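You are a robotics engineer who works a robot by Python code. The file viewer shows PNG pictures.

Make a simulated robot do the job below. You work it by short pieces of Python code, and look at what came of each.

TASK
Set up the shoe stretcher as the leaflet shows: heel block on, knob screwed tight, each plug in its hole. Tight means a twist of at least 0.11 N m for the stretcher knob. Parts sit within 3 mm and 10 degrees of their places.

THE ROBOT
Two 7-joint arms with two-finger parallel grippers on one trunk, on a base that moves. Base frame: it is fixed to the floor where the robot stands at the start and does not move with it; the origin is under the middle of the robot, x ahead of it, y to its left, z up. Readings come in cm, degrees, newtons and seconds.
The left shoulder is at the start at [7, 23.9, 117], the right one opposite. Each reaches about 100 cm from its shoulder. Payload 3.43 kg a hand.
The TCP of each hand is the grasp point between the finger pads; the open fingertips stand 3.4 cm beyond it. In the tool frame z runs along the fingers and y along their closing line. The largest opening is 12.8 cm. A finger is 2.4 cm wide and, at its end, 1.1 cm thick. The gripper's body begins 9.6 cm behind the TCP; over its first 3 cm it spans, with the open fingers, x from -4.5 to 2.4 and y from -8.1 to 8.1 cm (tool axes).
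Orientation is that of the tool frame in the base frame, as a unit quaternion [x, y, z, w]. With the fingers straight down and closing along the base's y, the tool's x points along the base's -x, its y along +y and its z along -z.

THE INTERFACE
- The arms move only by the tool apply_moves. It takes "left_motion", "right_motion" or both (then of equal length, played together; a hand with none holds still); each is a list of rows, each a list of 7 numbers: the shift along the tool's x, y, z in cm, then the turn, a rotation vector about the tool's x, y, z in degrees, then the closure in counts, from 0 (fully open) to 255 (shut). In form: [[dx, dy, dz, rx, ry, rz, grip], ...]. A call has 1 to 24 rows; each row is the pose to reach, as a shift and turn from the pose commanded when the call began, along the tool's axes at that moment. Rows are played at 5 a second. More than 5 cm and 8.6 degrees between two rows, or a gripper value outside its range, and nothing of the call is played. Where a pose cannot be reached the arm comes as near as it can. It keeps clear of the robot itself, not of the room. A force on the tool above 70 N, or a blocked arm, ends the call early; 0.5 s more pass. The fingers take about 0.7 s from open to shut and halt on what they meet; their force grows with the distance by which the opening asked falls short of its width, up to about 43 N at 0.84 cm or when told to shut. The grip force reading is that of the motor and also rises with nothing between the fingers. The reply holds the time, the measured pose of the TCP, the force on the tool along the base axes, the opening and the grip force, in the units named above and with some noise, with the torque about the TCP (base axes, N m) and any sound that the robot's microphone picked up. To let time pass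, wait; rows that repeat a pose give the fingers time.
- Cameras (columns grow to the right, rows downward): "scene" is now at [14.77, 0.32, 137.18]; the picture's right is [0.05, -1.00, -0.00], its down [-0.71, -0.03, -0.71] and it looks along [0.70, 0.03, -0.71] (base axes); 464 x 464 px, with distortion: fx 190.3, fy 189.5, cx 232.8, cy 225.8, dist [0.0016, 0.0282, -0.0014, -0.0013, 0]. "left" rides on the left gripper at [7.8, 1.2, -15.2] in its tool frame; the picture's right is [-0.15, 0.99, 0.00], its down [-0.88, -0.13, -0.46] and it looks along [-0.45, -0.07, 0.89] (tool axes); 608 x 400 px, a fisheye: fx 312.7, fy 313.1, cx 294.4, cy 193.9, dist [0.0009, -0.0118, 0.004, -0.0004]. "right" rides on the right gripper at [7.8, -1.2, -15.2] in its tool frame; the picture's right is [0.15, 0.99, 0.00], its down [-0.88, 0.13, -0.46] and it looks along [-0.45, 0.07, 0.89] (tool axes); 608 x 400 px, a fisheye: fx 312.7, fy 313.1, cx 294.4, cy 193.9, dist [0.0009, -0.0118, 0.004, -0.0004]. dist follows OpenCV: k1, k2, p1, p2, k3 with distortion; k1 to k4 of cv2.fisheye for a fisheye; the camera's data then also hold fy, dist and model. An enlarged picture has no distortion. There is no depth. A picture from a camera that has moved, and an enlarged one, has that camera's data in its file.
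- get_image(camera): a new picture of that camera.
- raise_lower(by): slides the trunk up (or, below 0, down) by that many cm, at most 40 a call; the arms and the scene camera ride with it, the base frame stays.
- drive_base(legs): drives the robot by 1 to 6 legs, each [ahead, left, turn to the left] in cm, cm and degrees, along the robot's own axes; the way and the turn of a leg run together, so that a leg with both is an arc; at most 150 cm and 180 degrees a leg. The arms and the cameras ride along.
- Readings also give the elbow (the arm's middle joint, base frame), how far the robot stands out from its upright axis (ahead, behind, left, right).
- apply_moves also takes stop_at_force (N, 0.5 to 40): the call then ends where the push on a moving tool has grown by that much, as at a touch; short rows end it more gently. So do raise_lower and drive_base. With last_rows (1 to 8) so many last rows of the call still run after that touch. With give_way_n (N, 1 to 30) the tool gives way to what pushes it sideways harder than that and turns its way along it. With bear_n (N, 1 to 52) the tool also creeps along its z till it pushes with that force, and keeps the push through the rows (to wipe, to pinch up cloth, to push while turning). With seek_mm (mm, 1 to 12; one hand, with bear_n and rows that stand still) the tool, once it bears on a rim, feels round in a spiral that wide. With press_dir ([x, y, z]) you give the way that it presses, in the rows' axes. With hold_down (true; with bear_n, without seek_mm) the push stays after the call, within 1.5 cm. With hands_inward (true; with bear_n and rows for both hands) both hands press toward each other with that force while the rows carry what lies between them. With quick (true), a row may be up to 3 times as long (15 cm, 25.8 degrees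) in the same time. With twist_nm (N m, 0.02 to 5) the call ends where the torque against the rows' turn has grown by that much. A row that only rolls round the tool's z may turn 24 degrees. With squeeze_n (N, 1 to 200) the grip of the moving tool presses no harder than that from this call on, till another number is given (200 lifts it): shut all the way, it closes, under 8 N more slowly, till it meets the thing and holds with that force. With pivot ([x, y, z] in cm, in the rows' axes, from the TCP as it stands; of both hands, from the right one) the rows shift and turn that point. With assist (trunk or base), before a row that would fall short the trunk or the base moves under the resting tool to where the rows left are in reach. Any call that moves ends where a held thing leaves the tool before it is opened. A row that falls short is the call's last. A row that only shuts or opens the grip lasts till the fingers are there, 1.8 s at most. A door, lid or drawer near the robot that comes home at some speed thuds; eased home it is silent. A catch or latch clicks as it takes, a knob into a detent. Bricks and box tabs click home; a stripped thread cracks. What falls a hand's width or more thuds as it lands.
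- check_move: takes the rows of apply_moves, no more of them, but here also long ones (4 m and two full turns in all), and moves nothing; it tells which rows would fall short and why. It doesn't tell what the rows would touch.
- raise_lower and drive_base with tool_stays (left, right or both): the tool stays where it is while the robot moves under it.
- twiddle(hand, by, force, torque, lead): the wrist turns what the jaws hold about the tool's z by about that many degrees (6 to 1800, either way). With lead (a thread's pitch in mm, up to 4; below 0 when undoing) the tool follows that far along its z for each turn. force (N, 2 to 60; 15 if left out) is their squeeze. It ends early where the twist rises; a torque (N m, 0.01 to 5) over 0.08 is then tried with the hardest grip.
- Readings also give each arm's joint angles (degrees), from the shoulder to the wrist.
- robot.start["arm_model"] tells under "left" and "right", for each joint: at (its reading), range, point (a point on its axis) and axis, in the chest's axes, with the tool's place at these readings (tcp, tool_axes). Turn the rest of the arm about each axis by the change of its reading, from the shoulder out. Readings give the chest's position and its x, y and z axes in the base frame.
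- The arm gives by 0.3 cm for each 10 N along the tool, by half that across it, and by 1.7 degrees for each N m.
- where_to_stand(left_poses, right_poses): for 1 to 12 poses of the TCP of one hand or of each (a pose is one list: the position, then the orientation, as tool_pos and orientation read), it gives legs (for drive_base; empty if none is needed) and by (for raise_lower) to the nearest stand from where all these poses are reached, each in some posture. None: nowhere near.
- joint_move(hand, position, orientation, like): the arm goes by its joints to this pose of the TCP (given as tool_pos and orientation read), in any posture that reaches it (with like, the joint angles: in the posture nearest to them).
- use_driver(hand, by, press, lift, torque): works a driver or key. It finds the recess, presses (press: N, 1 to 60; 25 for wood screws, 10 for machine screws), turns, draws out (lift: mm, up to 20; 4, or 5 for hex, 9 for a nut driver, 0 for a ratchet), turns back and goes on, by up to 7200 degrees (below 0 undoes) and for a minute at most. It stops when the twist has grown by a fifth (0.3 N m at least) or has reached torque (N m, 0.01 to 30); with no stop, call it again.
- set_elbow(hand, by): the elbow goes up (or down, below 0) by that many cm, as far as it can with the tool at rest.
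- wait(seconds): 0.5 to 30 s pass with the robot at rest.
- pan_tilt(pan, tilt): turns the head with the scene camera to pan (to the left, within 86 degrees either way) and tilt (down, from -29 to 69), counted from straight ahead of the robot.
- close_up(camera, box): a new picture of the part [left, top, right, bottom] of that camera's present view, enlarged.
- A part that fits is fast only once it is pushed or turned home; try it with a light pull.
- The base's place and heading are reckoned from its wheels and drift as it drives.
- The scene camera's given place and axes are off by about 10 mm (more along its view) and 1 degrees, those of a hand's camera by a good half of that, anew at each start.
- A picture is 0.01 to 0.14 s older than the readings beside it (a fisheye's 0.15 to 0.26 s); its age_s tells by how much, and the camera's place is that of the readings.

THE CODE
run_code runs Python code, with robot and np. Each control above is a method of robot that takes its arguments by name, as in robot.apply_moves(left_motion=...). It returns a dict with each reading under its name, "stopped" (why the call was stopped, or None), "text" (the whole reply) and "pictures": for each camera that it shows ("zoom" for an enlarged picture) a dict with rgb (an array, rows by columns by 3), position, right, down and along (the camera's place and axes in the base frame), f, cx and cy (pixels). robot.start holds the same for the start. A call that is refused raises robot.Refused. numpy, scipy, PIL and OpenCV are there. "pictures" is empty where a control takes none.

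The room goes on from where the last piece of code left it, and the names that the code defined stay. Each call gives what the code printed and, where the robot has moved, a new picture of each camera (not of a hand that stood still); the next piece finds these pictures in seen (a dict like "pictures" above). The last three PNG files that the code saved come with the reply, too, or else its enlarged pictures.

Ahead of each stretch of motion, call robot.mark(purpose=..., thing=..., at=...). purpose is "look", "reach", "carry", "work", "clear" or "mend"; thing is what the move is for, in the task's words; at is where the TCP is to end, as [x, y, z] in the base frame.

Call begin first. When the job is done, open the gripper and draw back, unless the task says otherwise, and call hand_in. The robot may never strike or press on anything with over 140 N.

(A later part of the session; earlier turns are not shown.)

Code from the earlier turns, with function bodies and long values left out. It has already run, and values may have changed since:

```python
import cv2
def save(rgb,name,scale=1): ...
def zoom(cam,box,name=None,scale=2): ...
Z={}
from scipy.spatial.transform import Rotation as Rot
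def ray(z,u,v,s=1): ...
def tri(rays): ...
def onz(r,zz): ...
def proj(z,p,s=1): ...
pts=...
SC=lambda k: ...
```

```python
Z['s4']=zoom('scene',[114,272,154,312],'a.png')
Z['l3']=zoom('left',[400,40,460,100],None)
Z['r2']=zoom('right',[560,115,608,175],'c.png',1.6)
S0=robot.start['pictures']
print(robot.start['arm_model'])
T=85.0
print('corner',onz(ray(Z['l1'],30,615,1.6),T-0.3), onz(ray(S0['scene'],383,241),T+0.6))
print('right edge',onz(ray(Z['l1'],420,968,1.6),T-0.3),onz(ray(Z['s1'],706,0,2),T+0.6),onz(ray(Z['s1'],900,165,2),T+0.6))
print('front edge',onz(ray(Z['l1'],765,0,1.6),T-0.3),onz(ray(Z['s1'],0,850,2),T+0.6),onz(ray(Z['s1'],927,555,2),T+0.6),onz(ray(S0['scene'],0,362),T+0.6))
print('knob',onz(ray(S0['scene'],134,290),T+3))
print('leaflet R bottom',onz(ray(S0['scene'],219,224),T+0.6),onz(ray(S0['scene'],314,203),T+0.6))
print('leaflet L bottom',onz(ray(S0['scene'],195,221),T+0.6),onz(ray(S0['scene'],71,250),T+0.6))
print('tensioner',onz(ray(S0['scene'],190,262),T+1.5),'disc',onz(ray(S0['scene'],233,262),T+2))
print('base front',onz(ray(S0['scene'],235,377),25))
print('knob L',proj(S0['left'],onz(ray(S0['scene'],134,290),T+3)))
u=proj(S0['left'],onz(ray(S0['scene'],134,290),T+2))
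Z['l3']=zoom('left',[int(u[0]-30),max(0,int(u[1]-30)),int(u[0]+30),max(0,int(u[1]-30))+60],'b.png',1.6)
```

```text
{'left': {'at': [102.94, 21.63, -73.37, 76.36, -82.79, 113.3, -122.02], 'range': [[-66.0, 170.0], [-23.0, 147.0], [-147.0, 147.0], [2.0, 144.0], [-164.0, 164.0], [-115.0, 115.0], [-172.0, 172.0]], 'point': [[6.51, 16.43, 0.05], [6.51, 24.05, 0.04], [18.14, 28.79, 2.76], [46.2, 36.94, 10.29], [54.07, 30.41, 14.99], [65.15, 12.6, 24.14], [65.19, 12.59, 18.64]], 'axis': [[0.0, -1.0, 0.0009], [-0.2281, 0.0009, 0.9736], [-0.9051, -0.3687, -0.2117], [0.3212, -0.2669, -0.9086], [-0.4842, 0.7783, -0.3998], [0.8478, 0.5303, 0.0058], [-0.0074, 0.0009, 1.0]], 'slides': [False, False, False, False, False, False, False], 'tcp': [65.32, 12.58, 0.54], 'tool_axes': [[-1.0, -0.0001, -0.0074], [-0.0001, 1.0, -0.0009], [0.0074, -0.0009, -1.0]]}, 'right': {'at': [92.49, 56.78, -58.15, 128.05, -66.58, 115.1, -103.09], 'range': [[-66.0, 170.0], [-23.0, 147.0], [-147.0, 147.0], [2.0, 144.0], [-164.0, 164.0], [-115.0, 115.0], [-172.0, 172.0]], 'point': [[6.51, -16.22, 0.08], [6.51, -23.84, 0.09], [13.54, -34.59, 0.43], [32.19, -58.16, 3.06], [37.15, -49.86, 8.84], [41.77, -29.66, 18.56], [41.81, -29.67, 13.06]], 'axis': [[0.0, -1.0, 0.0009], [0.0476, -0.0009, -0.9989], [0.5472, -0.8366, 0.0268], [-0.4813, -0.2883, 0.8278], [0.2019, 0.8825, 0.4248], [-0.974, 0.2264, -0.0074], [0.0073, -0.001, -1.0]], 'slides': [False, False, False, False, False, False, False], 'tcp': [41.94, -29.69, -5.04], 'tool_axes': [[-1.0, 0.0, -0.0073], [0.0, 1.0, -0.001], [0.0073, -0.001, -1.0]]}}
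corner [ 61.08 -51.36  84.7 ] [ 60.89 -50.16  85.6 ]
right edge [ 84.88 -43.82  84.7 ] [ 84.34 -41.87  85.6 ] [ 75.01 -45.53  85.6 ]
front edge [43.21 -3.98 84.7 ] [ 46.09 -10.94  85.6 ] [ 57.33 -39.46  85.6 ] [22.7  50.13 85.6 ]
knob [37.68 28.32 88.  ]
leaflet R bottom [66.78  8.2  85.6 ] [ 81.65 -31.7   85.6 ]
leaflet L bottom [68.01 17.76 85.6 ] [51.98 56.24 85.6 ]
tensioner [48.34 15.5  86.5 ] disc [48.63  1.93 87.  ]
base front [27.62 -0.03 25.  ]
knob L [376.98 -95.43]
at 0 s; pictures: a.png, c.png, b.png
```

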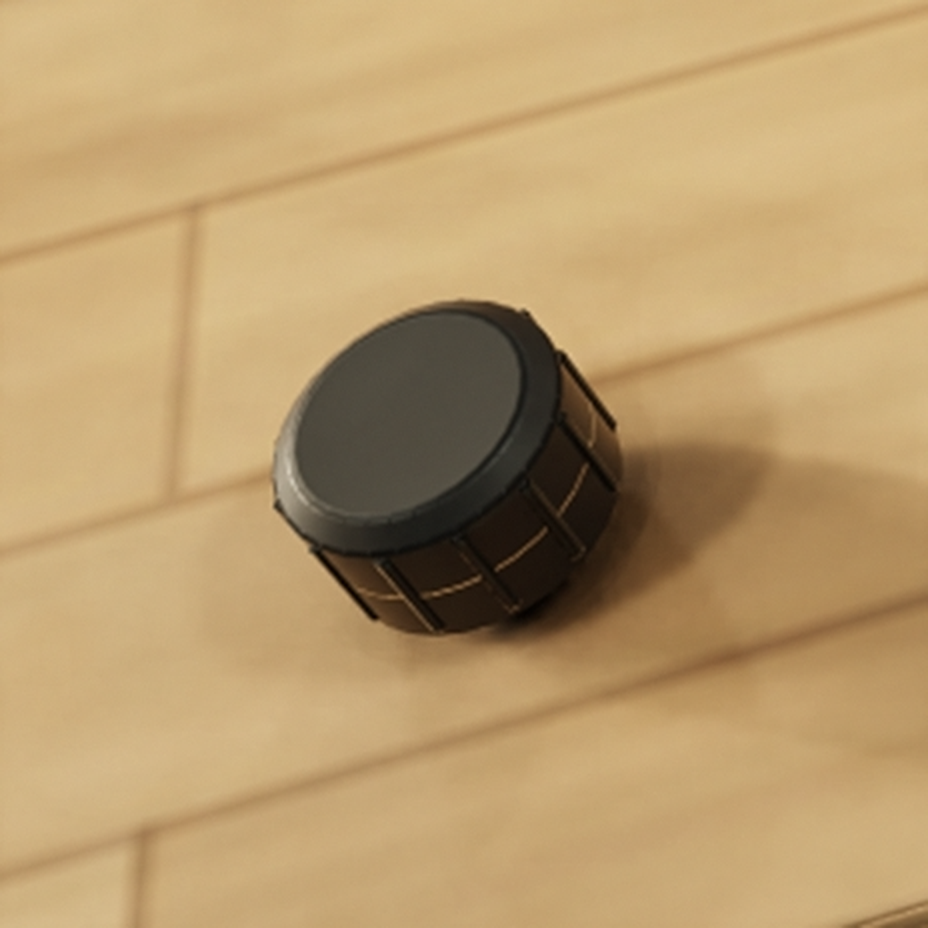

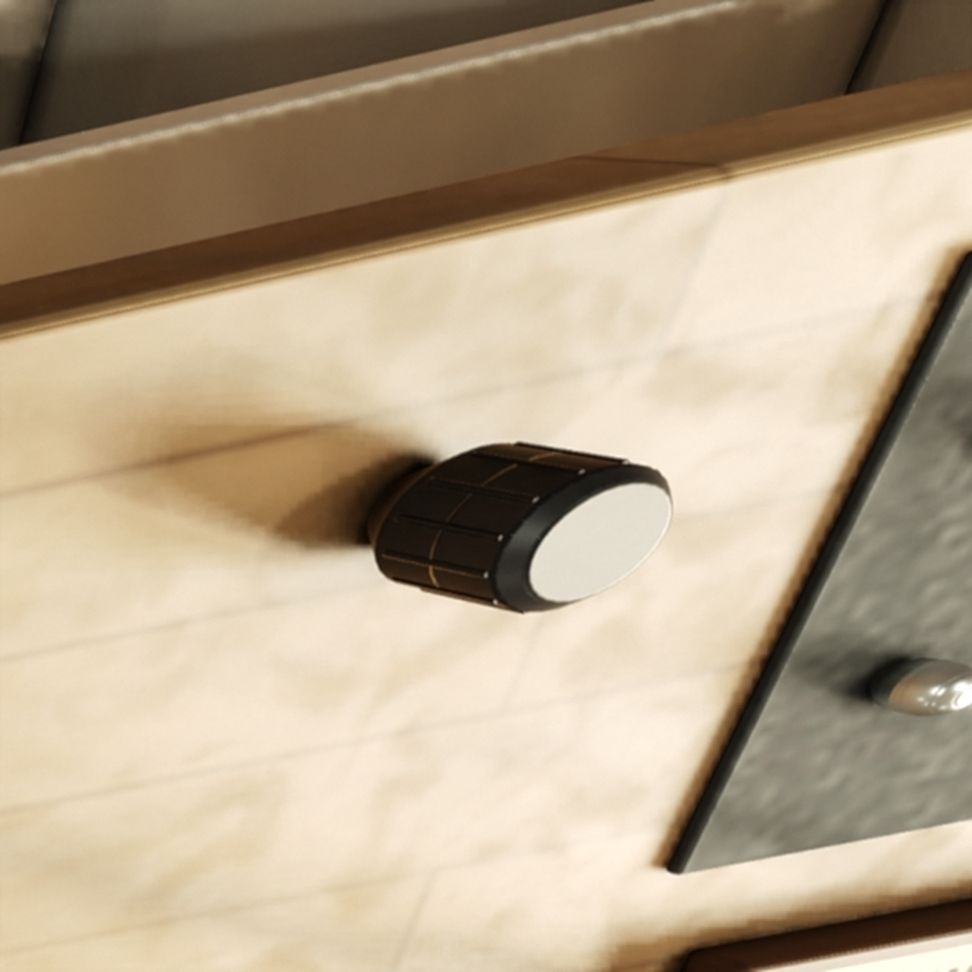

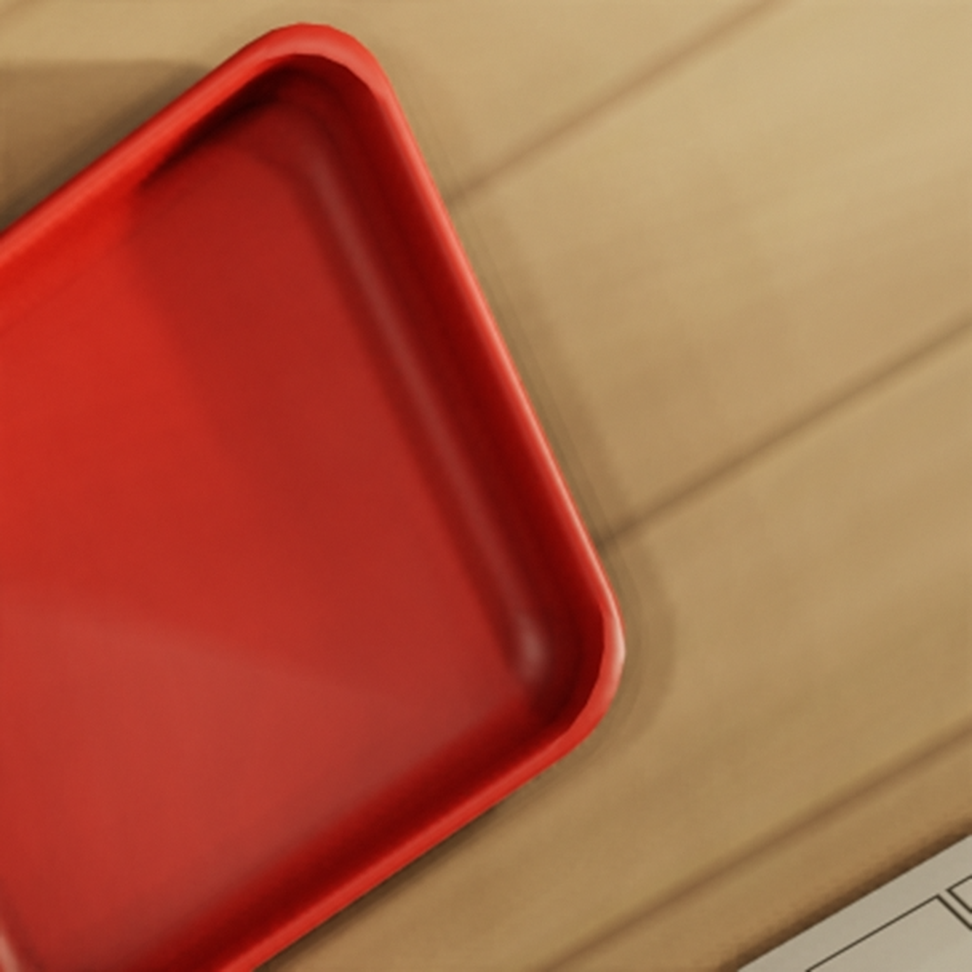

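```python
a,_=tri([ray(Z['s2'],228,522,2),ray(Z['l2'],608,608,1.6)]);print(a,_)
b,_=tri([ray(Z['s2'],408,509,2),ray(Z['l2'],333,693,1.6)]);print(b,_)
c,_=tri([ray(Z['s2'],250,615,2),ray(Z['l2'],476,362,1.6)]);print(c,_)
b1=onz(ray(Z['s2'],295,830,2),85.76);b2=onz(ray(Z['s2'],385,826,2),85.76);print(b1,b2)
print('flat dir',np.degrees(np.arctan2(*(a-b)[[1,0]])), np.degrees(np.arctan2(*(b1-b2)[[1,0]])))
print(onz(ray(Z['l2'],738,580,1.6),85.76))
o,d=ray(Z['s2'],350,762,2); print('hole',o+d*(((b1+b2)/2)[0]-o[0])/d[0])
o,d=ray(Z['s2'],356,668,2); print('facetop',o+d*(((b1+b2)/2)[0]-o[0])/d[0])
print('knob',tri([ray(Z['s4'],408,413,2),ray(Z['r2'],600,542,1.6)]))

# ---- kinematics
AM=robot.start['arm_model']
def fk(hand,q,full=False):
    m=AM[hand]; R=np.eye(3); t=np.zeros(3); P=[];A=[]
    for i in range(7):
        ax=np.array(m['axis'][i]);ax=ax/np.linalg.norm(ax); p=np.array(m['point'][i])
        P.append(R@p+t);A.append(R@ax)
        Ri=Rot.from_rotvec(ax*np.radians(q[i]-m['at'][i])).as_matrix()
        t=R@(p-Ri@p)+t; R=R@Ri
    tcp=R@np.array(m['tcp'])+t; Rt=R@np.array(m['tool_axes']).T
    return (tcp,Rt,np.array(P),np.array(A)) if full else (tcp,Rt)
def chest(r): return np.array(r['chest position']),np.array(r['chest axes']).T
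cp,cR=chest(robot.start)
for h in ('left','right'):
    t,R=fk(h,robot.start[h+'_joint angles']);print(cR@t+cp)
def Rdown(yaw):  # tool x direction yaw, fingers down
    x=np.array([np.cos(np.radians(yaw)),np.sin(np.radians(yaw)),0]);zz=np.array([0,0,-1.]);return np.c_[x,np.cross(zz,x),zz]
def quat(R): return Rot.from_matrix(R).as_quat().tolist()
def pose(r,h): return np.array(r[h+'_tool_pos'],float),Rot.from_quat(r[h+'_orientation']).as_matrix()
def rowto(p0,R0,p,R,g): return [*(R0.T@(np.array(p)-p0)).tolist(),*np.degrees(Rot.from_matrix(R0.T@R).as_rotvec()).tolist(),int(g)]
p0,R0=pose(robot.start,'right')
rows=[rowto(p0,R0,[50,-18,106],Rdown(95),0),rowto(p0,R0,[56,-6.5,100],Rdown(8),0),rowto(p0,R0,[56,-6.5,89],Rdown(8),0),rowto(p0,R0,[56,-6.5,98],Rdown(8),0),rowto(p0,R0,[68.5,-45,98],Rdown(111),0),rowto(p0,R0,[68.5,-45,89],Rdown(111),0)]
print(robot.check_move(right_motion=rows)['text'])
```

```text
[59.96 -3.15 90.49] [0.09 0.09]
[60.42 -7.25 90.73] [0.07 0.07]
[56.62 -3.56 91.17] [0.04 0.04]
[55.21 -4.92 85.76] [55.41 -6.92 85.76]
flat dir 96.45269291467076 95.88100396582313
[59.99 -2.74 85.76]
hole [55.31 -5.93 88.05]
facetop [55.31 -5.78 91.12]
knob (array([37.34, 28.93, 87.31]), array([0.68, 0.68]))
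[ 65.7   12.46 117.1 ]
[ 42.29 -29.79 111.61]
every row is in reach
at 0 s; pictures: scene
```

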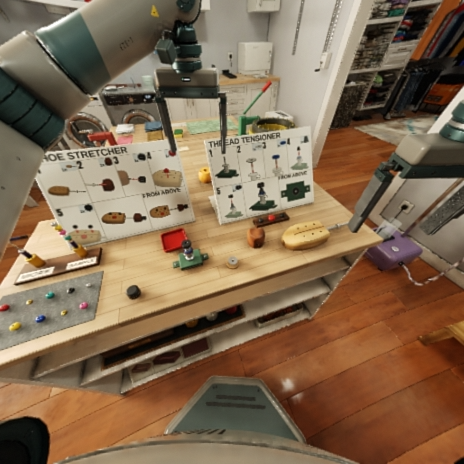

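```python
from scipy.spatial.transform import Slerp
LAST={'r':robot.start}
def cur(h): return pose(LAST['r'],h)
def show(r,hands=('left','right')):
    print('t',r['time'],'stopped:',r['stopped'])
    for h in hands:
        p,R=pose(r,h)
        print(h,'p',p,'x',R[:,0].round(3).tolist(),'z',R[:,2].round(3).tolist(),'F',r[h+'_ft_force'],'T',r[h+'_torque'],'w',r[h+'_width'],'gf',r[h+'_gripper_force'],'q',r[h+'_joint angles'],'elb',r[h+'_elbow'])
def do(fn,**k):
    r=fn(**k); LAST['r']=r; return r
def dense(wps,blend=3.0):
    # wps: list of (p,R,g); returns a dense path with rounded corners
    P=[];Q=[];G=[]
    for (p0,R0,g0),(p1,R1,g1) in zip(wps[:-1],wps[1:]):
        p0=np.array(p0,float);p1=np.array(p1,float)
        rv=Rot.from_matrix(R0.T@R1).as_rotvec()
        n=max(2,int(max(np.linalg.norm(p1-p0),np.degrees(np.linalg.norm(rv))*0.5)/0.1))
        for t in np.arange(n)/n:
            P.append(p0+(p1-p0)*t);Q.append(Rot.from_matrix(R0@Rot.from_rotvec(rv*t).as_matrix()).as_quat());G.append(g0+(g1-g0)*t)
    P.append(np.array(wps[-1][0],float));Q.append(Rot.from_matrix(wps[-1][1]).as_quat());G.append(wps[-1][2])
    P=np.array(P);Q=np.array(Q);G=np.array(G,float)
    for i in range(1,len(Q)):
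        if Q[i]@Q[i-1]<0:Q[i]*=-1
    if blend>0 and len(wps)>2:
        w=int(blend/0.1);P2=P.copy();Q2=Q.copy()
        for i in range(len(P)):
            k=min(w,i,len(P)-1-i);P2[i]=P[i-k:i+k+1].mean(0);Q2[i]=Q[i-k:i+k+1].mean(0)
        P=P2;Q=Q2/np.linalg.norm(Q2,axis=1)[:,None]
    return P,Q,G
def plen(D,step,astep):
    P,Q,G=D
    ds=np.maximum(np.linalg.norm(np.diff(P,axis=0),axis=1)/step,np.degrees((Rot.from_quat(Q[:-1]).inv()*Rot.from_quat(Q[1:])).magnitude())/astep)
    return np.r_[0,np.cumsum(ds+1e-9)]
def sample(D,n,step,astep):
    P,Q,G=D;s=plen(D,step,astep)
    w=np.ones(n)
    if n>=5: w[0]=0.6;w[-1]=0.45;w[-2]=0.8
    ts=np.cumsum(w)/w.sum()*s[-1];out=[]
    for t in ts:
        i=min(max(np.searchsorted(s,t),1),len(s)-1);f=(t-s[i-1])/(s[i]-s[i-1])
        q=Q[i-1]*(1-f)+Q[i]*f
        out.append((P[i-1]*(1-f)+P[i]*f,Rot.from_quat(q).as_matrix(),G[i-1]*(1-f)+G[i]*f))
    return out
GR={'left':0,'right':0}
def plan(step=4.0,astep=8.0,blend=3.0,**hw):
    Ds={h:dense([(*cur(h),GR[h])]+w,blend) for h,w in hw.items()}
    L=max(plen(D,step,astep)[-1] for D in Ds.values())
    n=max(1,int(np.ceil(L)))
    if n>=5:n=int(np.ceil(L+1.15))
    return {h:sample(D,n,step,astep) for h,D in Ds.items()}
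def play(pl,**kw):
    n=len(next(iter(pl.values())));base={h:cur(h) for h in pl}
    nch=int(np.ceil(n/24));sz=int(np.ceil(n/nch))
    for i in range(0,n,sz):
        args={h+'_motion':[rowto(*base[h],p,R,round(g)) for p,R,g in s[i:i+sz]] for h,s in pl.items()}
        r=do(robot.apply_moves,**args,**kw)
        for h,s in pl.items():
            e=s[min(i+sz,n)-1];base[h]=(e[0],e[1]);GR[h]=round(e[2])
        if r['stopped']: break
    return r
def check(pl):
    out=[]
    args={h+'_motion':[rowto(*cur(h),p,R,round(g)) for p,R,g in (s if len(s)<=24 else [s[int(i)] for i in np.linspace(0,len(s)-1,24)])] for h,s in pl.items()}
    return robot.check_move(**args)['text']
def cnt(w): return int(round(255*(1-w/12.8)))
# fingertip pictures for calibration (standing still)
Z['rfL']=zoom('right',[150,120,230,200],'a.png',1.6)
Z['rfR']=zoom('right',[355,145,435,225],'b.png',1.6)
pl=plan(right=[([57.7,-5.9,100],Rdown(6.3),cnt(8.0))],astep=8.2)
print(len(pl['right']),[round(np.degrees(np.arctan2(R[1,0],R[0,0]))) for p,R,g in pl['right']]);print(check(pl))
robot.mark(purpose='reach',thing='heel block',at=[57.7,-5.7,89.5])
r=play(pl);show(r)
```

```text
23 [175, 167, 159, 151, 143, 135, 128, 120, 112, 104, 96, 88, 80, 72, 64, 56, 48, 40, 32, 24, 16, 10, 6]
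every row is in reach
t 6.2 stopped: None
left p [ 66.29  12.47 116.94] x [-1.0, 0.0, 0.002] z [-0.002, 0.0, -1.0] F [-0.3, -0.3, -0.4] T [0.04, 0.06, -0.02] w 12.8 gf 0.0 q [102.8, 21.8, -73.4, 76.7, -82.8, 113.2, -121.8] elb [46.72, 36.89, 127.16]
right p [ 57.61  -5.8  100.1 ] x [0.994, 0.112, -0.0] z [0.0, -0.006, -1.0] F [-0.2, 0.4, 1.0] T [0.02, 0.02, -0.01] w 8.01 gf 0.1 q [103.2, 23.2, -97.5, 102.1, -78.9, 85.5, 71.3] elb [46.76, -37.7, 126.14]
at 6 s; pictures: scene, right, a.png, b.png
```

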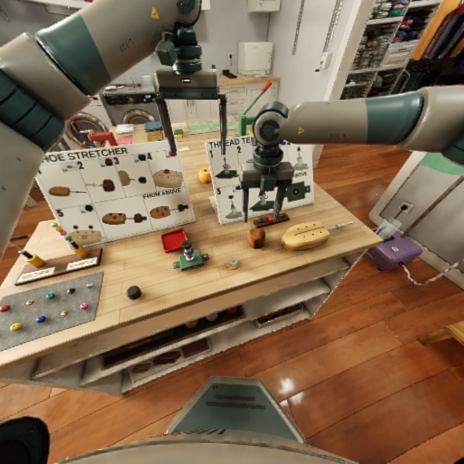

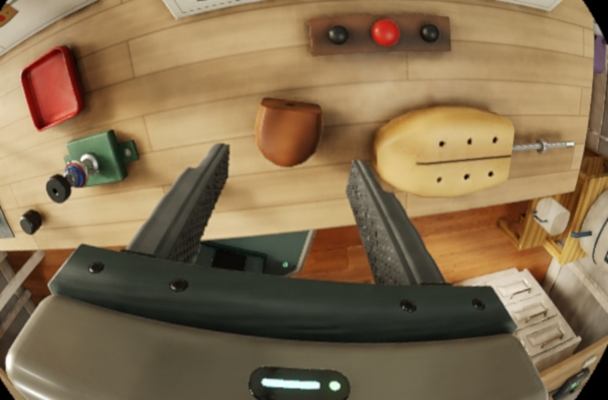

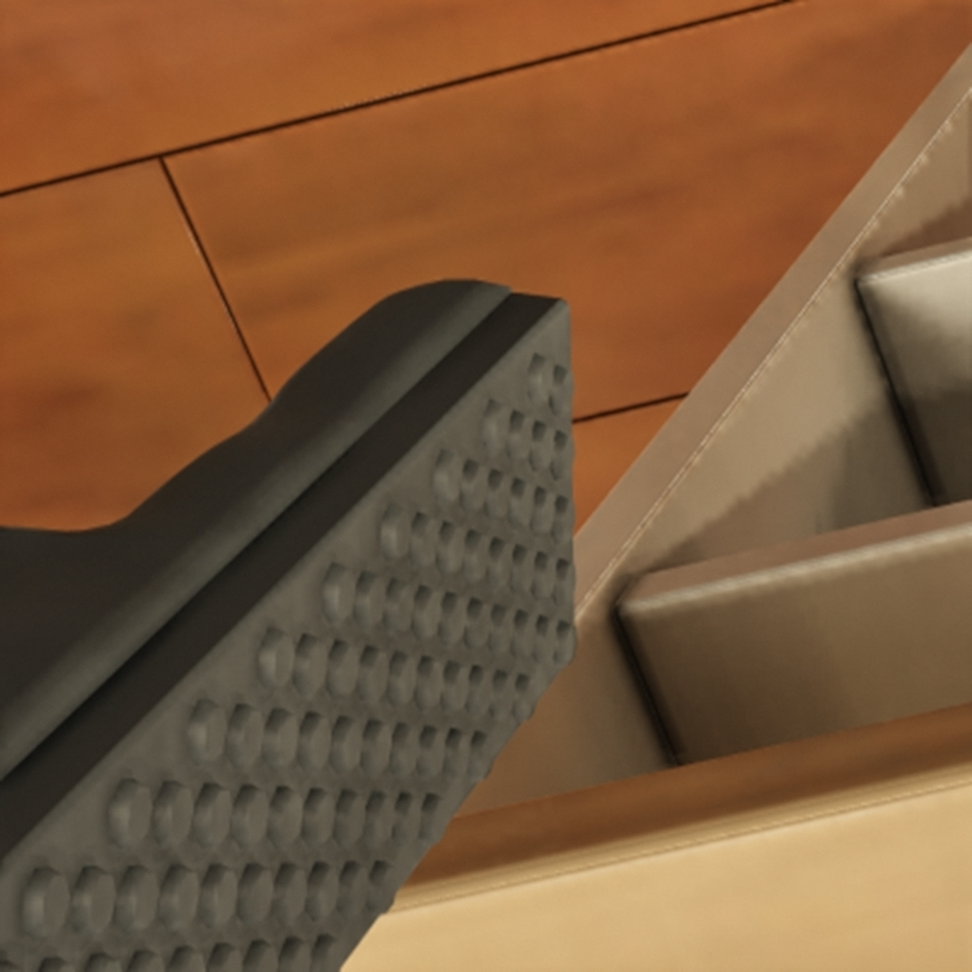

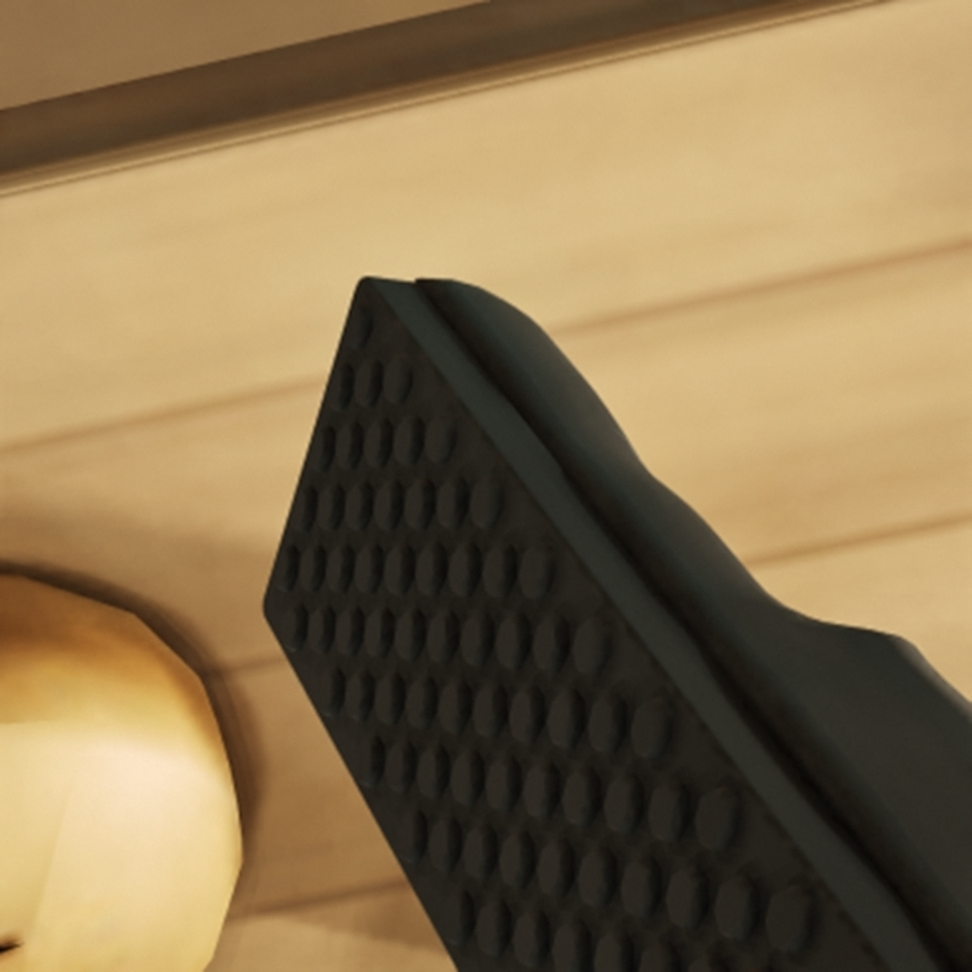

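```python
Z['r3']=zoom('right',[240,80,340,180],'a.png',1.6)
Z['r4']=zoom('right',[410,80,590,220],'b.png',1.6)
Z['r5']=zoom('right',[300,0,460,100],'c.png',1.6)
for k in ('r3','r4','r5'): print(k,{a:(b if a!='rgb' else b.shape) for a,b in Z[k].items()})
for i in range(4):
    r=robot.get_image(camera='right');z=r['pictures']['right'];print(r.keys() if i==0 else '',z['position'].tolist(),z['along'].tolist())
```

```text
r3 {'position': array([ 65.26,  -3.76, 115.32]), 'right': array([ 0.25, -0.97,  0.  ]), 'down': array([-0.86, -0.22,  0.46]), 'along': array([-0.44, -0.12, -0.89]), 'f': 1785.9, 'cx': 330.9, 'cy': 686.8, 'age_s': 0.23, 'rgb': (608, 608, 3)}
r4 {'position': array([ 65.26,  -3.76, 115.32]), 'right': array([ 0.25, -0.97,  0.  ]), 'down': array([-0.86, -0.22,  0.46]), 'along': array([-0.44, -0.12, -0.89]), 'f': 536.2, 'cx': -208.4, 'cy': 427.6, 'age_s': 0.23, 'rgb': (608, 608, 3)}
r5 {'position': array([ 65.26,  -3.76, 115.32]), 'right': array([ 0.25, -0.97,  0.  ]), 'down': array([-0.86, -0.22,  0.46]), 'along': array([-0.44, -0.12, -0.89]), 'f': 900.7, 'cx': -16.6, 'cy': 808.2, 'age_s': 0.23, 'rgb': (608, 608, 3)}
dict_keys(['stopped', 'text', 'taken', 'pictures']) [65.26, -3.76, 115.32] [-0.4409, -0.1203, -0.8895]
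 [65.26, -3.76, 115.32] [-0.4409, -0.1203, -0.8895]
 [65.26, -3.76, 115.32] [-0.4409, -0.1203, -0.8895]
 [65.26, -3.76, 115.32] [-0.4409, -0.1203, -0.8895]
at 6 s; pictures: a.png, b.png, c.png
```

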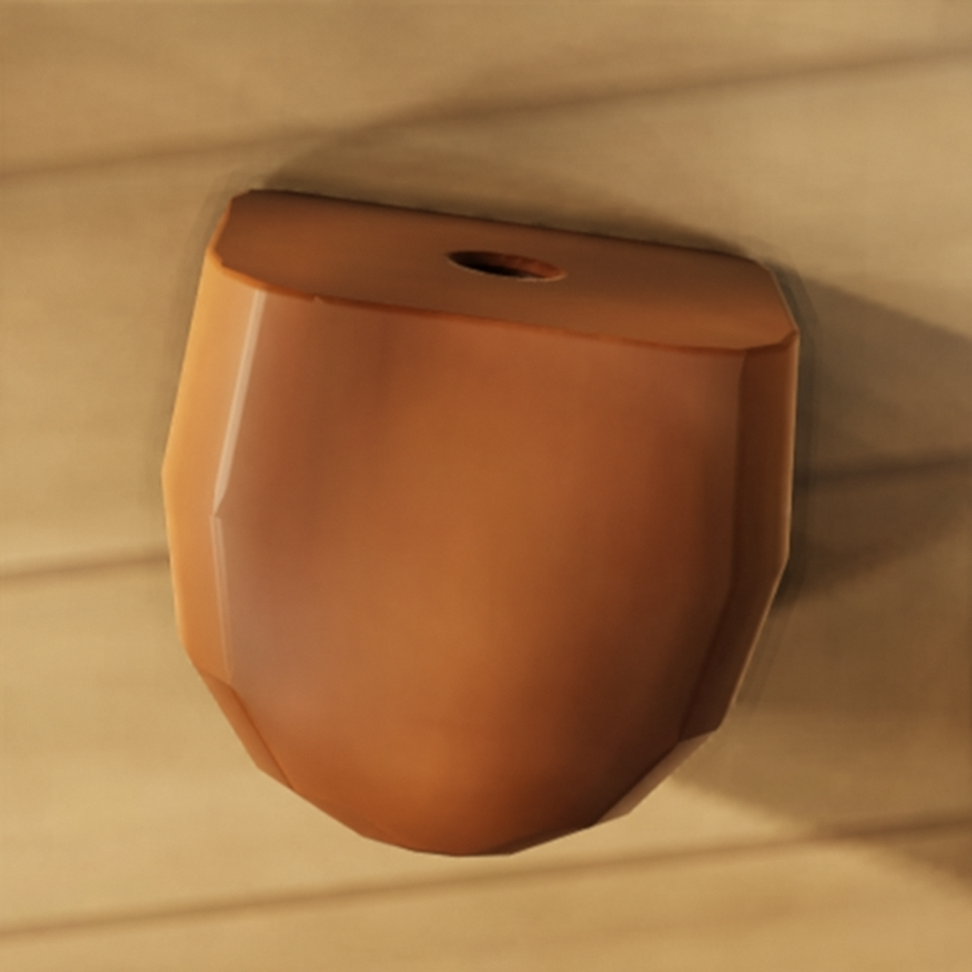

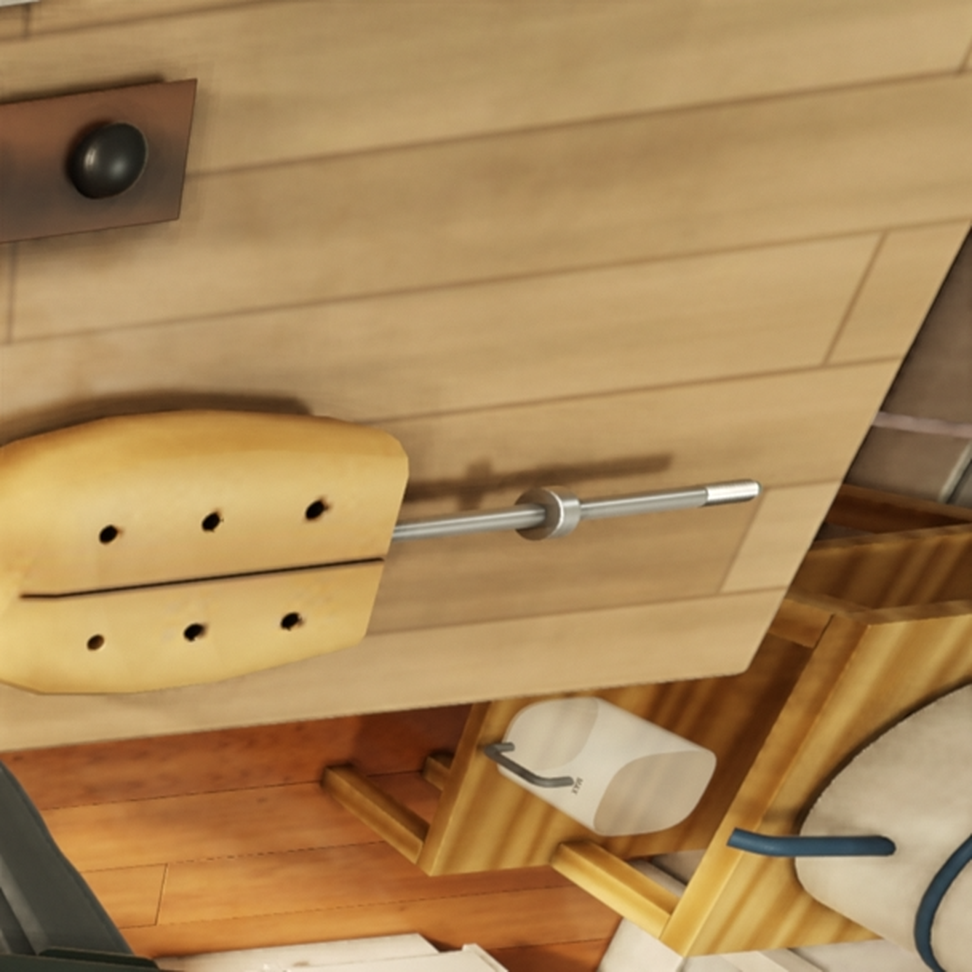

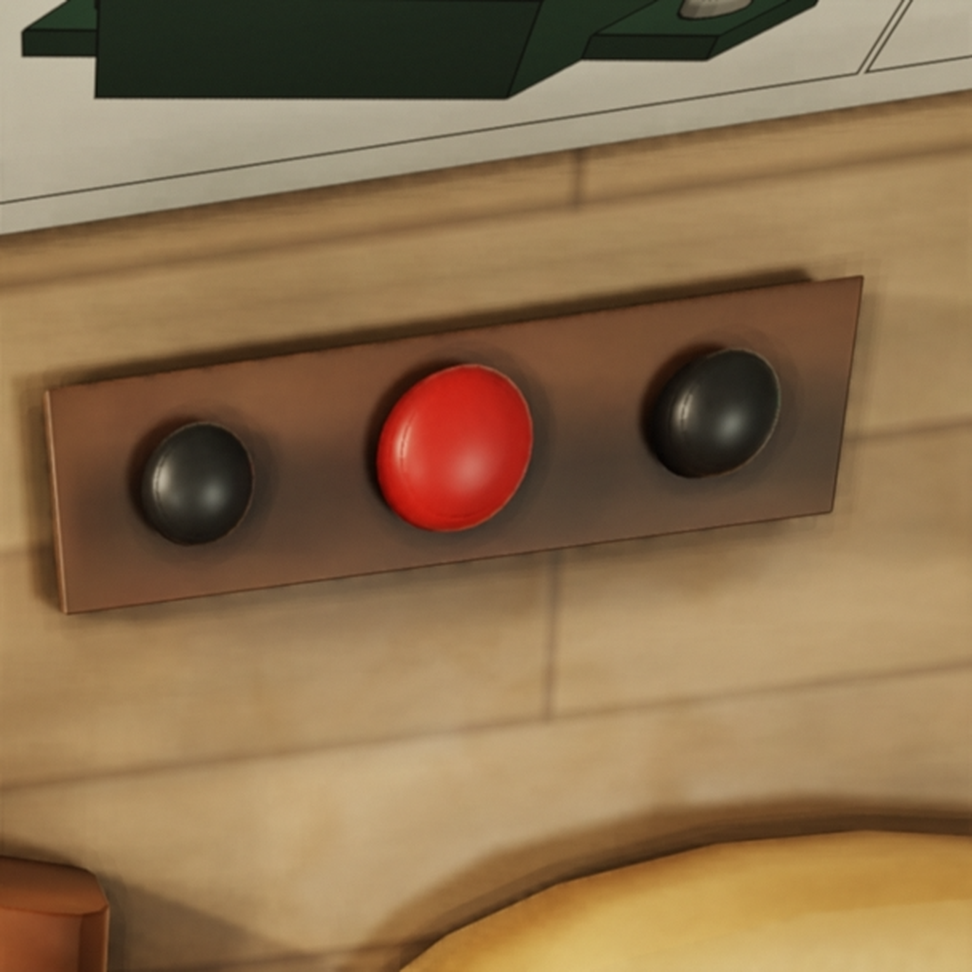

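```python
Z['rf2']=zoom('right',[200,120,380,220],'a.png',1.6)
Z['s5']=zoom('scene',[320,205,360,245],'b.png')
Z['r6']=zoom('right',[505,110,585,180],'c.png',1.6)
```

```text
at 6 s; pictures: a.png, b.png, c.png
```

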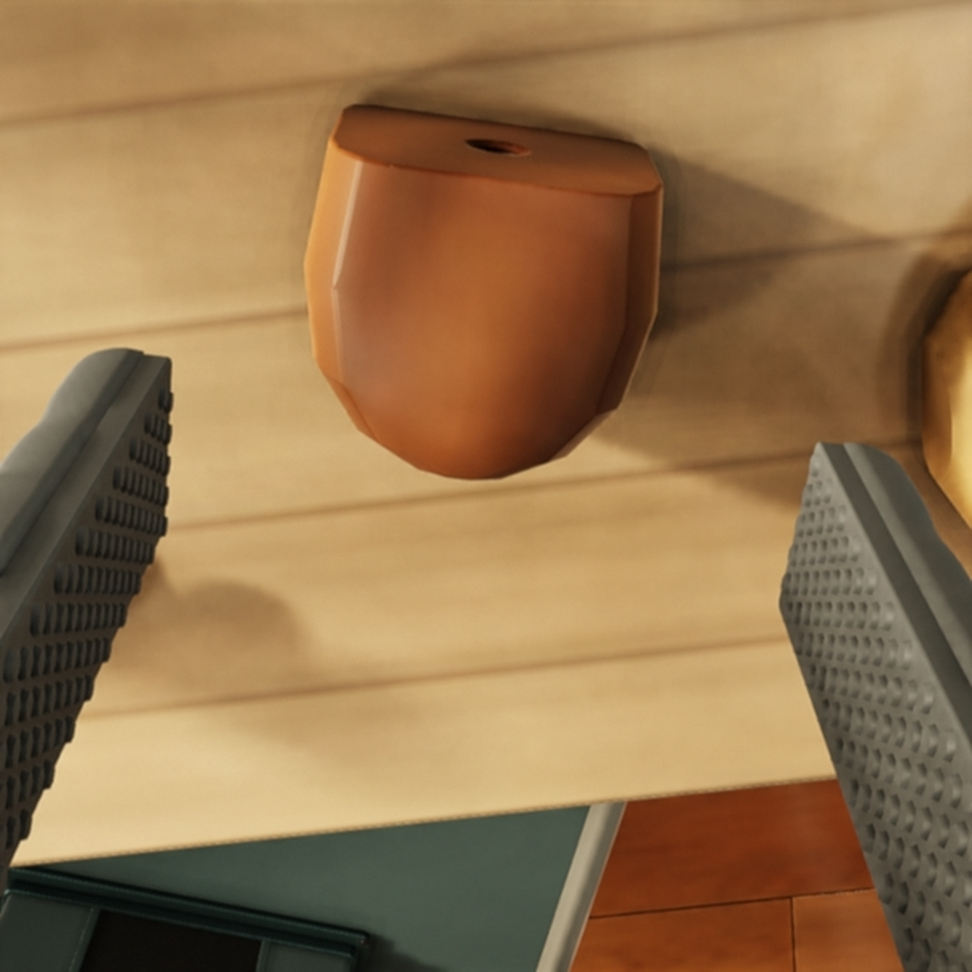

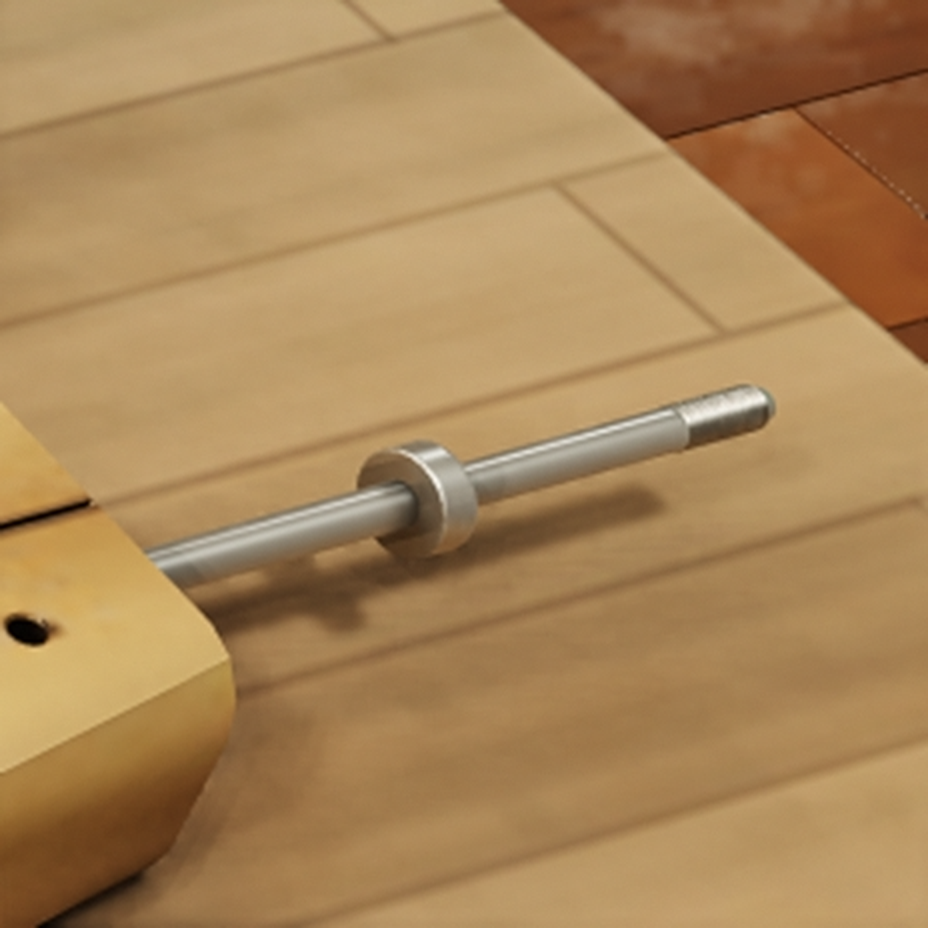

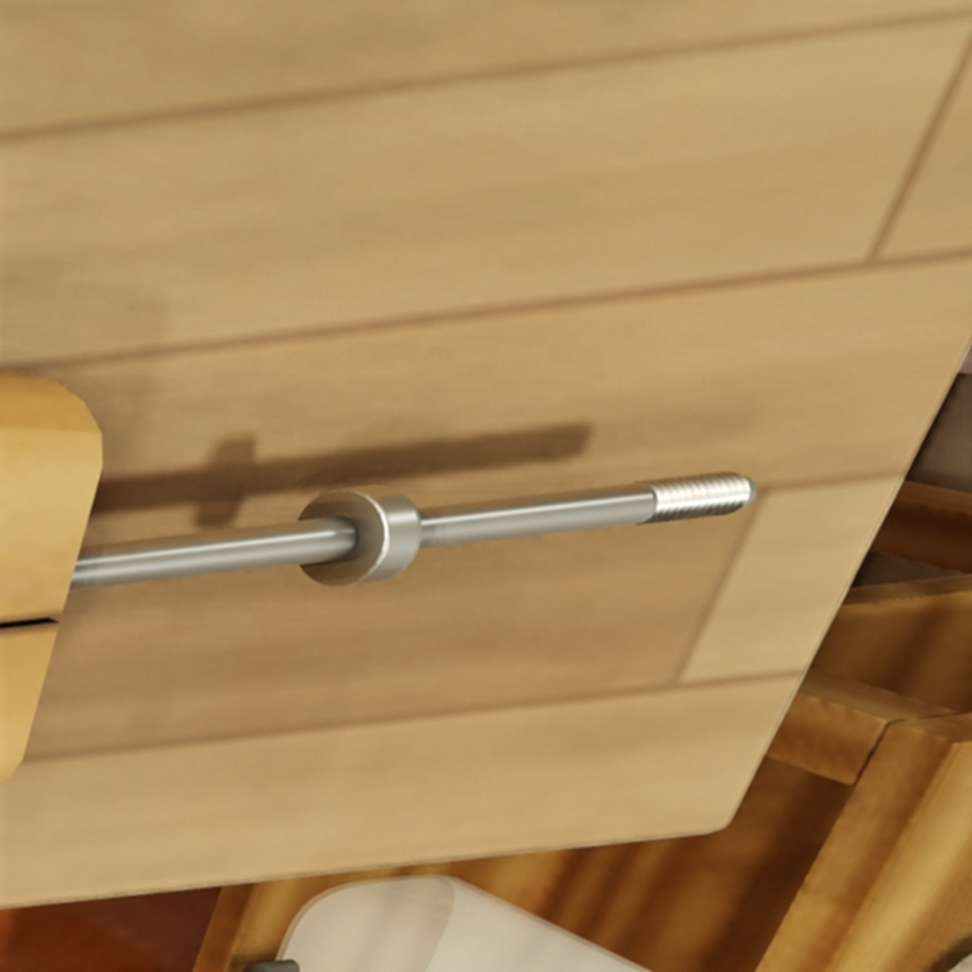

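```python
from scipy.optimize import least_squares
CAMN={'s':'scene','l':'left','r':'right'}
OBS={n:dict(o) for n,o in pts.items()}
def add(n,**o): OBS.setdefault(n,{}).update(o)
add('Ntoe',r4=(95,642));add('Nmid',r4=(193,632));add('Nheel',r4=(290,621),s5=(27,630))
add('Ftoe',r4=(108,534));add('Fmid',r4=(210,521));add('Fheel',r4=(315,510))
add('slitend',r4=(383,560),s5=(92,504));add('slittoe',r4=(21,596))
add('collar',r6=(361,535),s5=(418,499));add('tip',r6=(750,492),s5=(766,404));OBS['tip']['r1']=(46,563)
add('red',r5=(455,447));add('blkR',r5=(715,413));add('blkL',r5=(198,483))
OBS['red']['s2']=(567,352);OBS['blkR']['s2']=(728,313);OBS['blkL']['s2']=(403,391)
OBS['holderNR']=dict(s2=(845,351),r1=(691,668),l1=(668,704),r5=(832,512));del OBS['plankE']
add('holderFR',s2=(777,264),l1=(716,756),r5=(863,276))
add('holderFL',s2=(281,382),l1=(922,631),r5=(48,391))
add('holderNL',s2=(337,477),l1=(879,568),r5=(66,613))
add('T2',s2=(745,511),r5=(549,717),l1=(703,603),r1=(797,554))
add('T3',s5=(724,331),r6=(873,260),l1=(279,785));add('T4',s5=(557,184),r4=(884,232),l1=(342,836))
add('T5',s5=(915,502),r6=(768,490));add('T6',r6=(679,683),l1=(133,657))
add('corner',r6=(724,829),l1=(30,615))
add('heelTL',s2=(228,522),l2=(608,608),r3=(262,290));add('heelTR',s2=(408,509),l2=(333,693),r3=(745,351))
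add('heelML',l2=(549,471),r3=(217,515))
# fingertip corners in the tool frame: (view,(u,v),x sign,y,tool pose)
FING=[]
Rst=pose(robot.start,'right');Rh=cur('right')
FING+=[('rfL',(566,299),1,-6.395,Rst),('rfL',(575,658),-1,-6.395,Rst),('rfR',(362,276),1,6.395,Rst),('rfR',(263,607),-1,6.395,Rst)]
FING+=[('rf2',(171,358),1,-4.005,Rh),('rf2',(163,533),-1,-4.005,Rh),('rf2',(817,443),1,4.005,Rh),('rf2',(779,603),-1,4.005,Rh)]
MOUNT={c:np.zeros(6) for c in 'slr'};STA={}
def skey(k): z=Z[k];return (k[0],tuple(np.round(z['position'],2)),tuple(np.round(z['along'],4)))
def corr(z,m,st=None):
    B=np.c_[z['right'],z['down'],z['along']];U,_,Vt=np.linalg.svd(B);B=U@Vt
    if st is not None: m=m+st
    B2=B@Rot.from_rotvec(np.radians(m[3:])).as_matrix()
    o=dict(z);o['position']=np.array(z['position'])+B@m[:3];o['right'],o['down'],o['along']=B2.T
    return o
def C(k): return corr(Z[k],MOUNT[k[0]],STA.get(skey(k)))
def RAY(k,u,v): return ray(C(k),u,v,SC(k))
PT={}
def BA(names=None,verbose=True,sig={}):
    names=[n for n in (names or OBS) if len({skey(k) for k in OBS[n]})>=2]
    sts=sorted({skey(k) for n in names for k in OBS[n]})
    x0=np.r_[[MOUNT[c] for c in 'slr']].ravel().tolist()+[0]*6*len(sts)+[1.0,0.05]
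    for n in names: x0+=tri([RAY(k,*uv) for k,uv in OBS[n].items()])[0].tolist()
    ks={k for n in names for k in OBS[n]}|{f[0] for f in FING}
    i0=18+6*len(sts)
    def res(x,lab=False):
        M=dict(zip('slr',x[:18].reshape(3,6)));St=dict(zip(sts,x[18:i0].reshape(-1,6)));hw,dy=x[i0:i0+2];P=x[i0+2:].reshape(-1,3)
        cz={k:corr(Z[k],M[k[0]],St.get(skey(k))) for k in ks};out=[];L=[]
        for n,p in zip(names,P):
            for k,uv in OBS[n].items():
                e=(proj(cz[k],p,SC(k))-uv);dep=(p-cz[k]['position'])@cz[k]['along']
                mm=e/SC(k)/Z[k]['f']*dep
                s=0.05 if n in('red','blkR','blkL','collar','tip','T2','T3','T4','T5','T6','plankT','corner','slittoe') else 0.025
                out+=list(mm/s);L.append((n,k,mm))
        for k,uv,sx,y,(tp,tR) in FING:
            p=tp+tR@np.array([sx*hw,y+np.sign(y)*dy,3.4]);z=corr(Z[k],M[k[0]])
            mm=(proj(z,p,SC(k))-uv)/SC(k)/Z[k]['f']*((p-z['position'])@z['along']);out+=list(mm/0.04);L.append(('fing',k,mm))
        for c in 'slr':
            s=1 if c=='s' else 0.6
            out+=list(M[c][:3]/(0.7*s))+list(M[c][3:]/(0.8*s))
        for s in sts: out+=list(St[s][:3]/0.04)+list(St[s][3:]/0.08)
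        out+=[(hw-1.1)/0.15,(dy-0.05)/0.08]
        return L if lab else np.array(out)
    so=least_squares(res,np.array(x0,float),loss='soft_l1',f_scale=2,max_nfev=30)
    x=so.x
    MOUNT.update(dict(zip('slr',x[:18].reshape(3,6))));STA.update(dict(zip(sts,x[18:i0].reshape(-1,6))))
    PT.update(dict(zip(names,x[i0+2:].reshape(-1,3))))
    print('cost',so.cost,'n',len(so.fun),MOUNT,'finger',x[i0:i0+2])
    if verbose:
        for s in sts: print(s[:2],STA[s])
        for n in names: print(n,PT[n])
        for n,k,mm in res(x,True):
            if np.abs(mm).max()>0.06: print('  res',n,k,mm)
BA()
```

```text
cost 73.41832411617928 n 254 {'s': array([ 0.11,  0.68,  0.13,  0.06, -0.08,  0.12]), 'l': array([-0.06, -0.24,  0.11,  0.1 ,  0.17, -0.29]), 'r': array([ 0.32,  0.21, -0.5 ,  0.05, -0.04,  0.62])} finger [1.17 0.08]
('l', (np.float64(58.51), np.float64(13.58), np.float64(132.04))) [-0.   -0.    0.    0.    0.   -0.01]
('r', (np.float64(35.15), np.float64(-31.03), np.float64(126.73))) [ 0.01 -0.01  0.    0.02  0.    0.  ]
('r', (np.float64(65.26), np.float64(-3.76), np.float64(115.32))) [ 0.01 -0.   -0.01 -0.    0.01 -0.01]
('s', (np.float64(14.77), np.float64(0.32), np.float64(137.18))) [0.   0.   0.   0.01 0.01 0.03]
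('s', (np.float64(14.86), np.float64(0.46), np.float64(137.4))) [-0.   -0.    0.   -0.01 -0.01 -0.02]
Ntoe [ 57.41 -21.25  89.56]
Nmid [ 58.55 -24.24  89.63]
Nheel [ 59.7  -27.19  89.63]
Ftoe [ 60.96 -19.88  89.6 ]
Fmid [ 62.11 -22.84  89.61]
Fheel [ 63.24 -25.84  89.63]
slitend [ 62.35 -28.87  89.63]
slittoe [ 58.26 -18.23  89.27]
collar [ 64.9  -35.41  87.47]
tip [ 67.29 -41.62  87.58]
red [ 69.1  -12.08  86.79]
blkR [ 70.68 -16.28  86.78]
blkL [67.5  -7.9  86.75]
plankT [ 53.63 -20.82  85.02]
holderNR [ 69.97 -19.25  86.27]
holderFR [ 73.23 -17.99  86.29]
holderFL [68.22 -4.96 86.24]
holderNL [64.93 -6.2  86.18]
T2 [ 65.48 -16.22  84.95]
T3 [ 71.68 -43.69  85.09]
T4 [ 75.34 -42.16  85.12]
T5 [ 67.6  -45.22  85.15]
T6 [ 63.83 -45.66  85.94]
corner [ 61.19 -50.45  85.11]
heelTL [59.81 -3.26 89.81]
heelTR [60.35 -7.57 89.9 ]
heelML [57.9  -3.26 90.38]
  res tip l1 [-0.02  0.06]
  res tip r6 [-0.08  0.01]
  res holderNR l1 [ 0.01 -0.09]
  res holderNL l1 [-0.06  0.06]
  res T2 s2 [-0.11 -0.02]
  res T2 l1 [-0.08  0.01]
  res T3 r6 [ 0.03 -0.06]
  res T3 l1 [-0.01 -0.14]
  res heelTR s2 [ 0.29 -0.02]
at 6 s; pictures: none, as the robot has not moved
```

```python
del OBS['T6']; del OBS['heelTR']['s2']
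BA(verbose=False)
T=85.0
for n in ('heelTL','heelTR','heelML','T2','plankT','collar','tip'): print(n,PT[n])
a=onz(RAY('r3',258,190),T);b=onz(RAY('r3',712,250),T);print('flat bottom',a,b,np.degrees(np.arctan2(*(a-b)[[1,0]])))
a2=onz(RAY('r3',320,302),89.95);b2=onz(RAY('r3',680,348),89.95);print('flat top',a2,b2,np.degrees(np.arctan2(*(a2-b2)[[1,0]])))
b1=onz(RAY('s2',295,830),T);b2=onz(RAY('s2',385,826),T);print('round bottom',b1,b2)
def onplane(r,p,n): o,d=r;return o+d*((np.array(p)-o)@n)/(d@n)
yaw=6.5;ax=np.array([np.cos(np.radians(yaw)),np.sin(np.radians(yaw)),0])
h1=onplane(RAY('r3',506,265),(a+b)/2,ax);print('hole flat',h1,onplane(RAY('r3',447,257),(a+b)/2,ax),onplane(RAY('r3',566,274),(a+b)/2,ax))
h2=onplane(RAY('s2',352,762),(b1+b2)/2,ax);print('hole round',h2,(h1-h2)@ax,np.degrees(np.arctan2(*(h1-h2)[[1,0]])))
for uv in [(206,250),(162,470),(178,632),(258,768),(798,332),(789,556),(722,730),(600,822)]:
    p=onz(RAY('r3',*uv),88.6);print(uv,p,((p-h1)@ax).round(2),((p-h1)@np.cross([0,0,1],ax)).round(2))
hs=np.array([PT[n] for n in('Ntoe','Nmid','Nheel','Ftoe','Fmid','Fheel')])
d=(hs[2]-hs[0]+hs[5]-hs[3]);print('rod yaw',np.degrees(np.arctan2(d[1],d[0])),np.degrees(np.arctan2(*(PT['tip']-hs.mean(0))[[1,0]])))
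# rod diameter
print(np.linalg.norm(np.cross(PT['tip']-RAY('r6',640,482)[0],RAY('r6',640,482)[1])), (524-482)/1.6/Z['r6']['f']*((PT['tip']+[-0.6,1.6,0]-Z['r6']['position'])@Z['r6']['along']))
```

```text
cost 50.51684618171251 n 248 {'s': array([ 0.01,  0.67,  0.11,  0.04, -0.02,  0.11]), 'l': array([-0.06, -0.22,  0.11,  0.11,  0.18, -0.29]), 'r': array([ 0.32,  0.21, -0.5 ,  0.07, -0.05,  0.62])} finger [1.17 0.08]
heelTL [59.81 -3.25 89.8 ]
heelTR [60.37 -7.57 90.  ]
heelML [57.91 -3.26 90.38]
T2 [ 65.49 -16.22  84.93]
plankT [ 53.64 -20.82  85.  ]
collar [ 64.91 -35.43  87.45]
tip [ 67.3  -41.64  87.55]
flat bottom [59.77 -2.85 85.  ] [60.33 -7.61 85.  ] 96.7670440144614
flat top [59.86 -3.77 89.95] [60.25 -7.   89.95] 96.87592005550522
round bottom [55.02 -4.95 85.  ] [55.22 -6.95 85.  ]
hole flat [60.08 -5.43 87.26] [60.01 -4.86 87.26] [60.14 -6.02 87.3 ]
hole round [55.12 -6.01 87.29] 4.9854762844168174 6.653475239949084
(206, 250) [59.78 -2.63 88.6 ] 0.02 2.82
(162, 470) [57.65 -2.62 88.6 ] -2.09 3.07
(178, 632) [56.1  -3.08 88.6 ] -3.69 2.79
(258, 768) [54.89 -4.14 88.6 ] -5.01 1.88
(798, 332) [60.39 -8.19 88.6 ] 0.01 -2.78
(789, 556) [58.3  -8.72 88.6 ] -2.14 -3.07
(722, 730) [56.41 -8.58 88.6 ] -3.99 -2.71
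(600, 822) [55.16 -7.64 88.6 ] -5.13 -1.64
rod yaw -68.99063000176298 -68.94698001177608
1.294425030572019 0.752312645903449
at 6 s; pictures: none, as the robot has not moved
```

```python
yaw=6.7;ax=np.array([np.cos(np.radians(yaw)),np.sin(np.radians(yaw)),0])
H1=np.array([60.08,-5.43,87.28]);G=H1-2.1*ax;G[2]=89.3
robot.mark(purpose='reach',thing='heel block',at=G.tolist())
pl=plan(right=[(G+[0,0,5],Rdown(yaw),cnt(8.0)),(G,Rdown(yaw),cnt(8.0))],step=2.5,blend=1.5)
r=play(pl);show(r,['right'])
Z['r7']=zoom('right',[200,90,390,260],'a.png',1.6)
r=do(robot.apply_moves,right_motion=[[0,0,0,0,0,0,255]],squeeze_n=25);GR['right']=255;show(r,['right'])
Z['r8']=zoom('right',[200,90,390,260],'b.png',1.6)
Z['s6']=zoom('scene',[235,210,280,255],'c.png')
```

```text
t 7.9 stopped: None
right p [57.92 -5.72 89.22] x [0.994, 0.11, 0.0] z [-0.0, 0.004, -1.0] F [0.0, 0.2, 0.0] T [0.0, 0.01, -0.01] w 8.01 gf 0.0 q [94.6, 22.6, -102.6, 101.8, -88.2, 78.3, 72.2] elb [47.66, -37.81, 119.73]
t 10.6 stopped: None
right p [57.88 -5.68 89.24] x [0.994, 0.112, 0.002] z [0.002, 0.004, -1.0] F [0.0, 0.9, 0.0] T [0.02, 0.03, -0.01] w 0.02 gf 0.0 q [94.6, 22.6, -102.6, 101.9, -88.3, 78.3, 72.3] elb [47.66, -37.81, 119.73]
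at 11 s; pictures: scene, right, a.png, b.png, c.png
```

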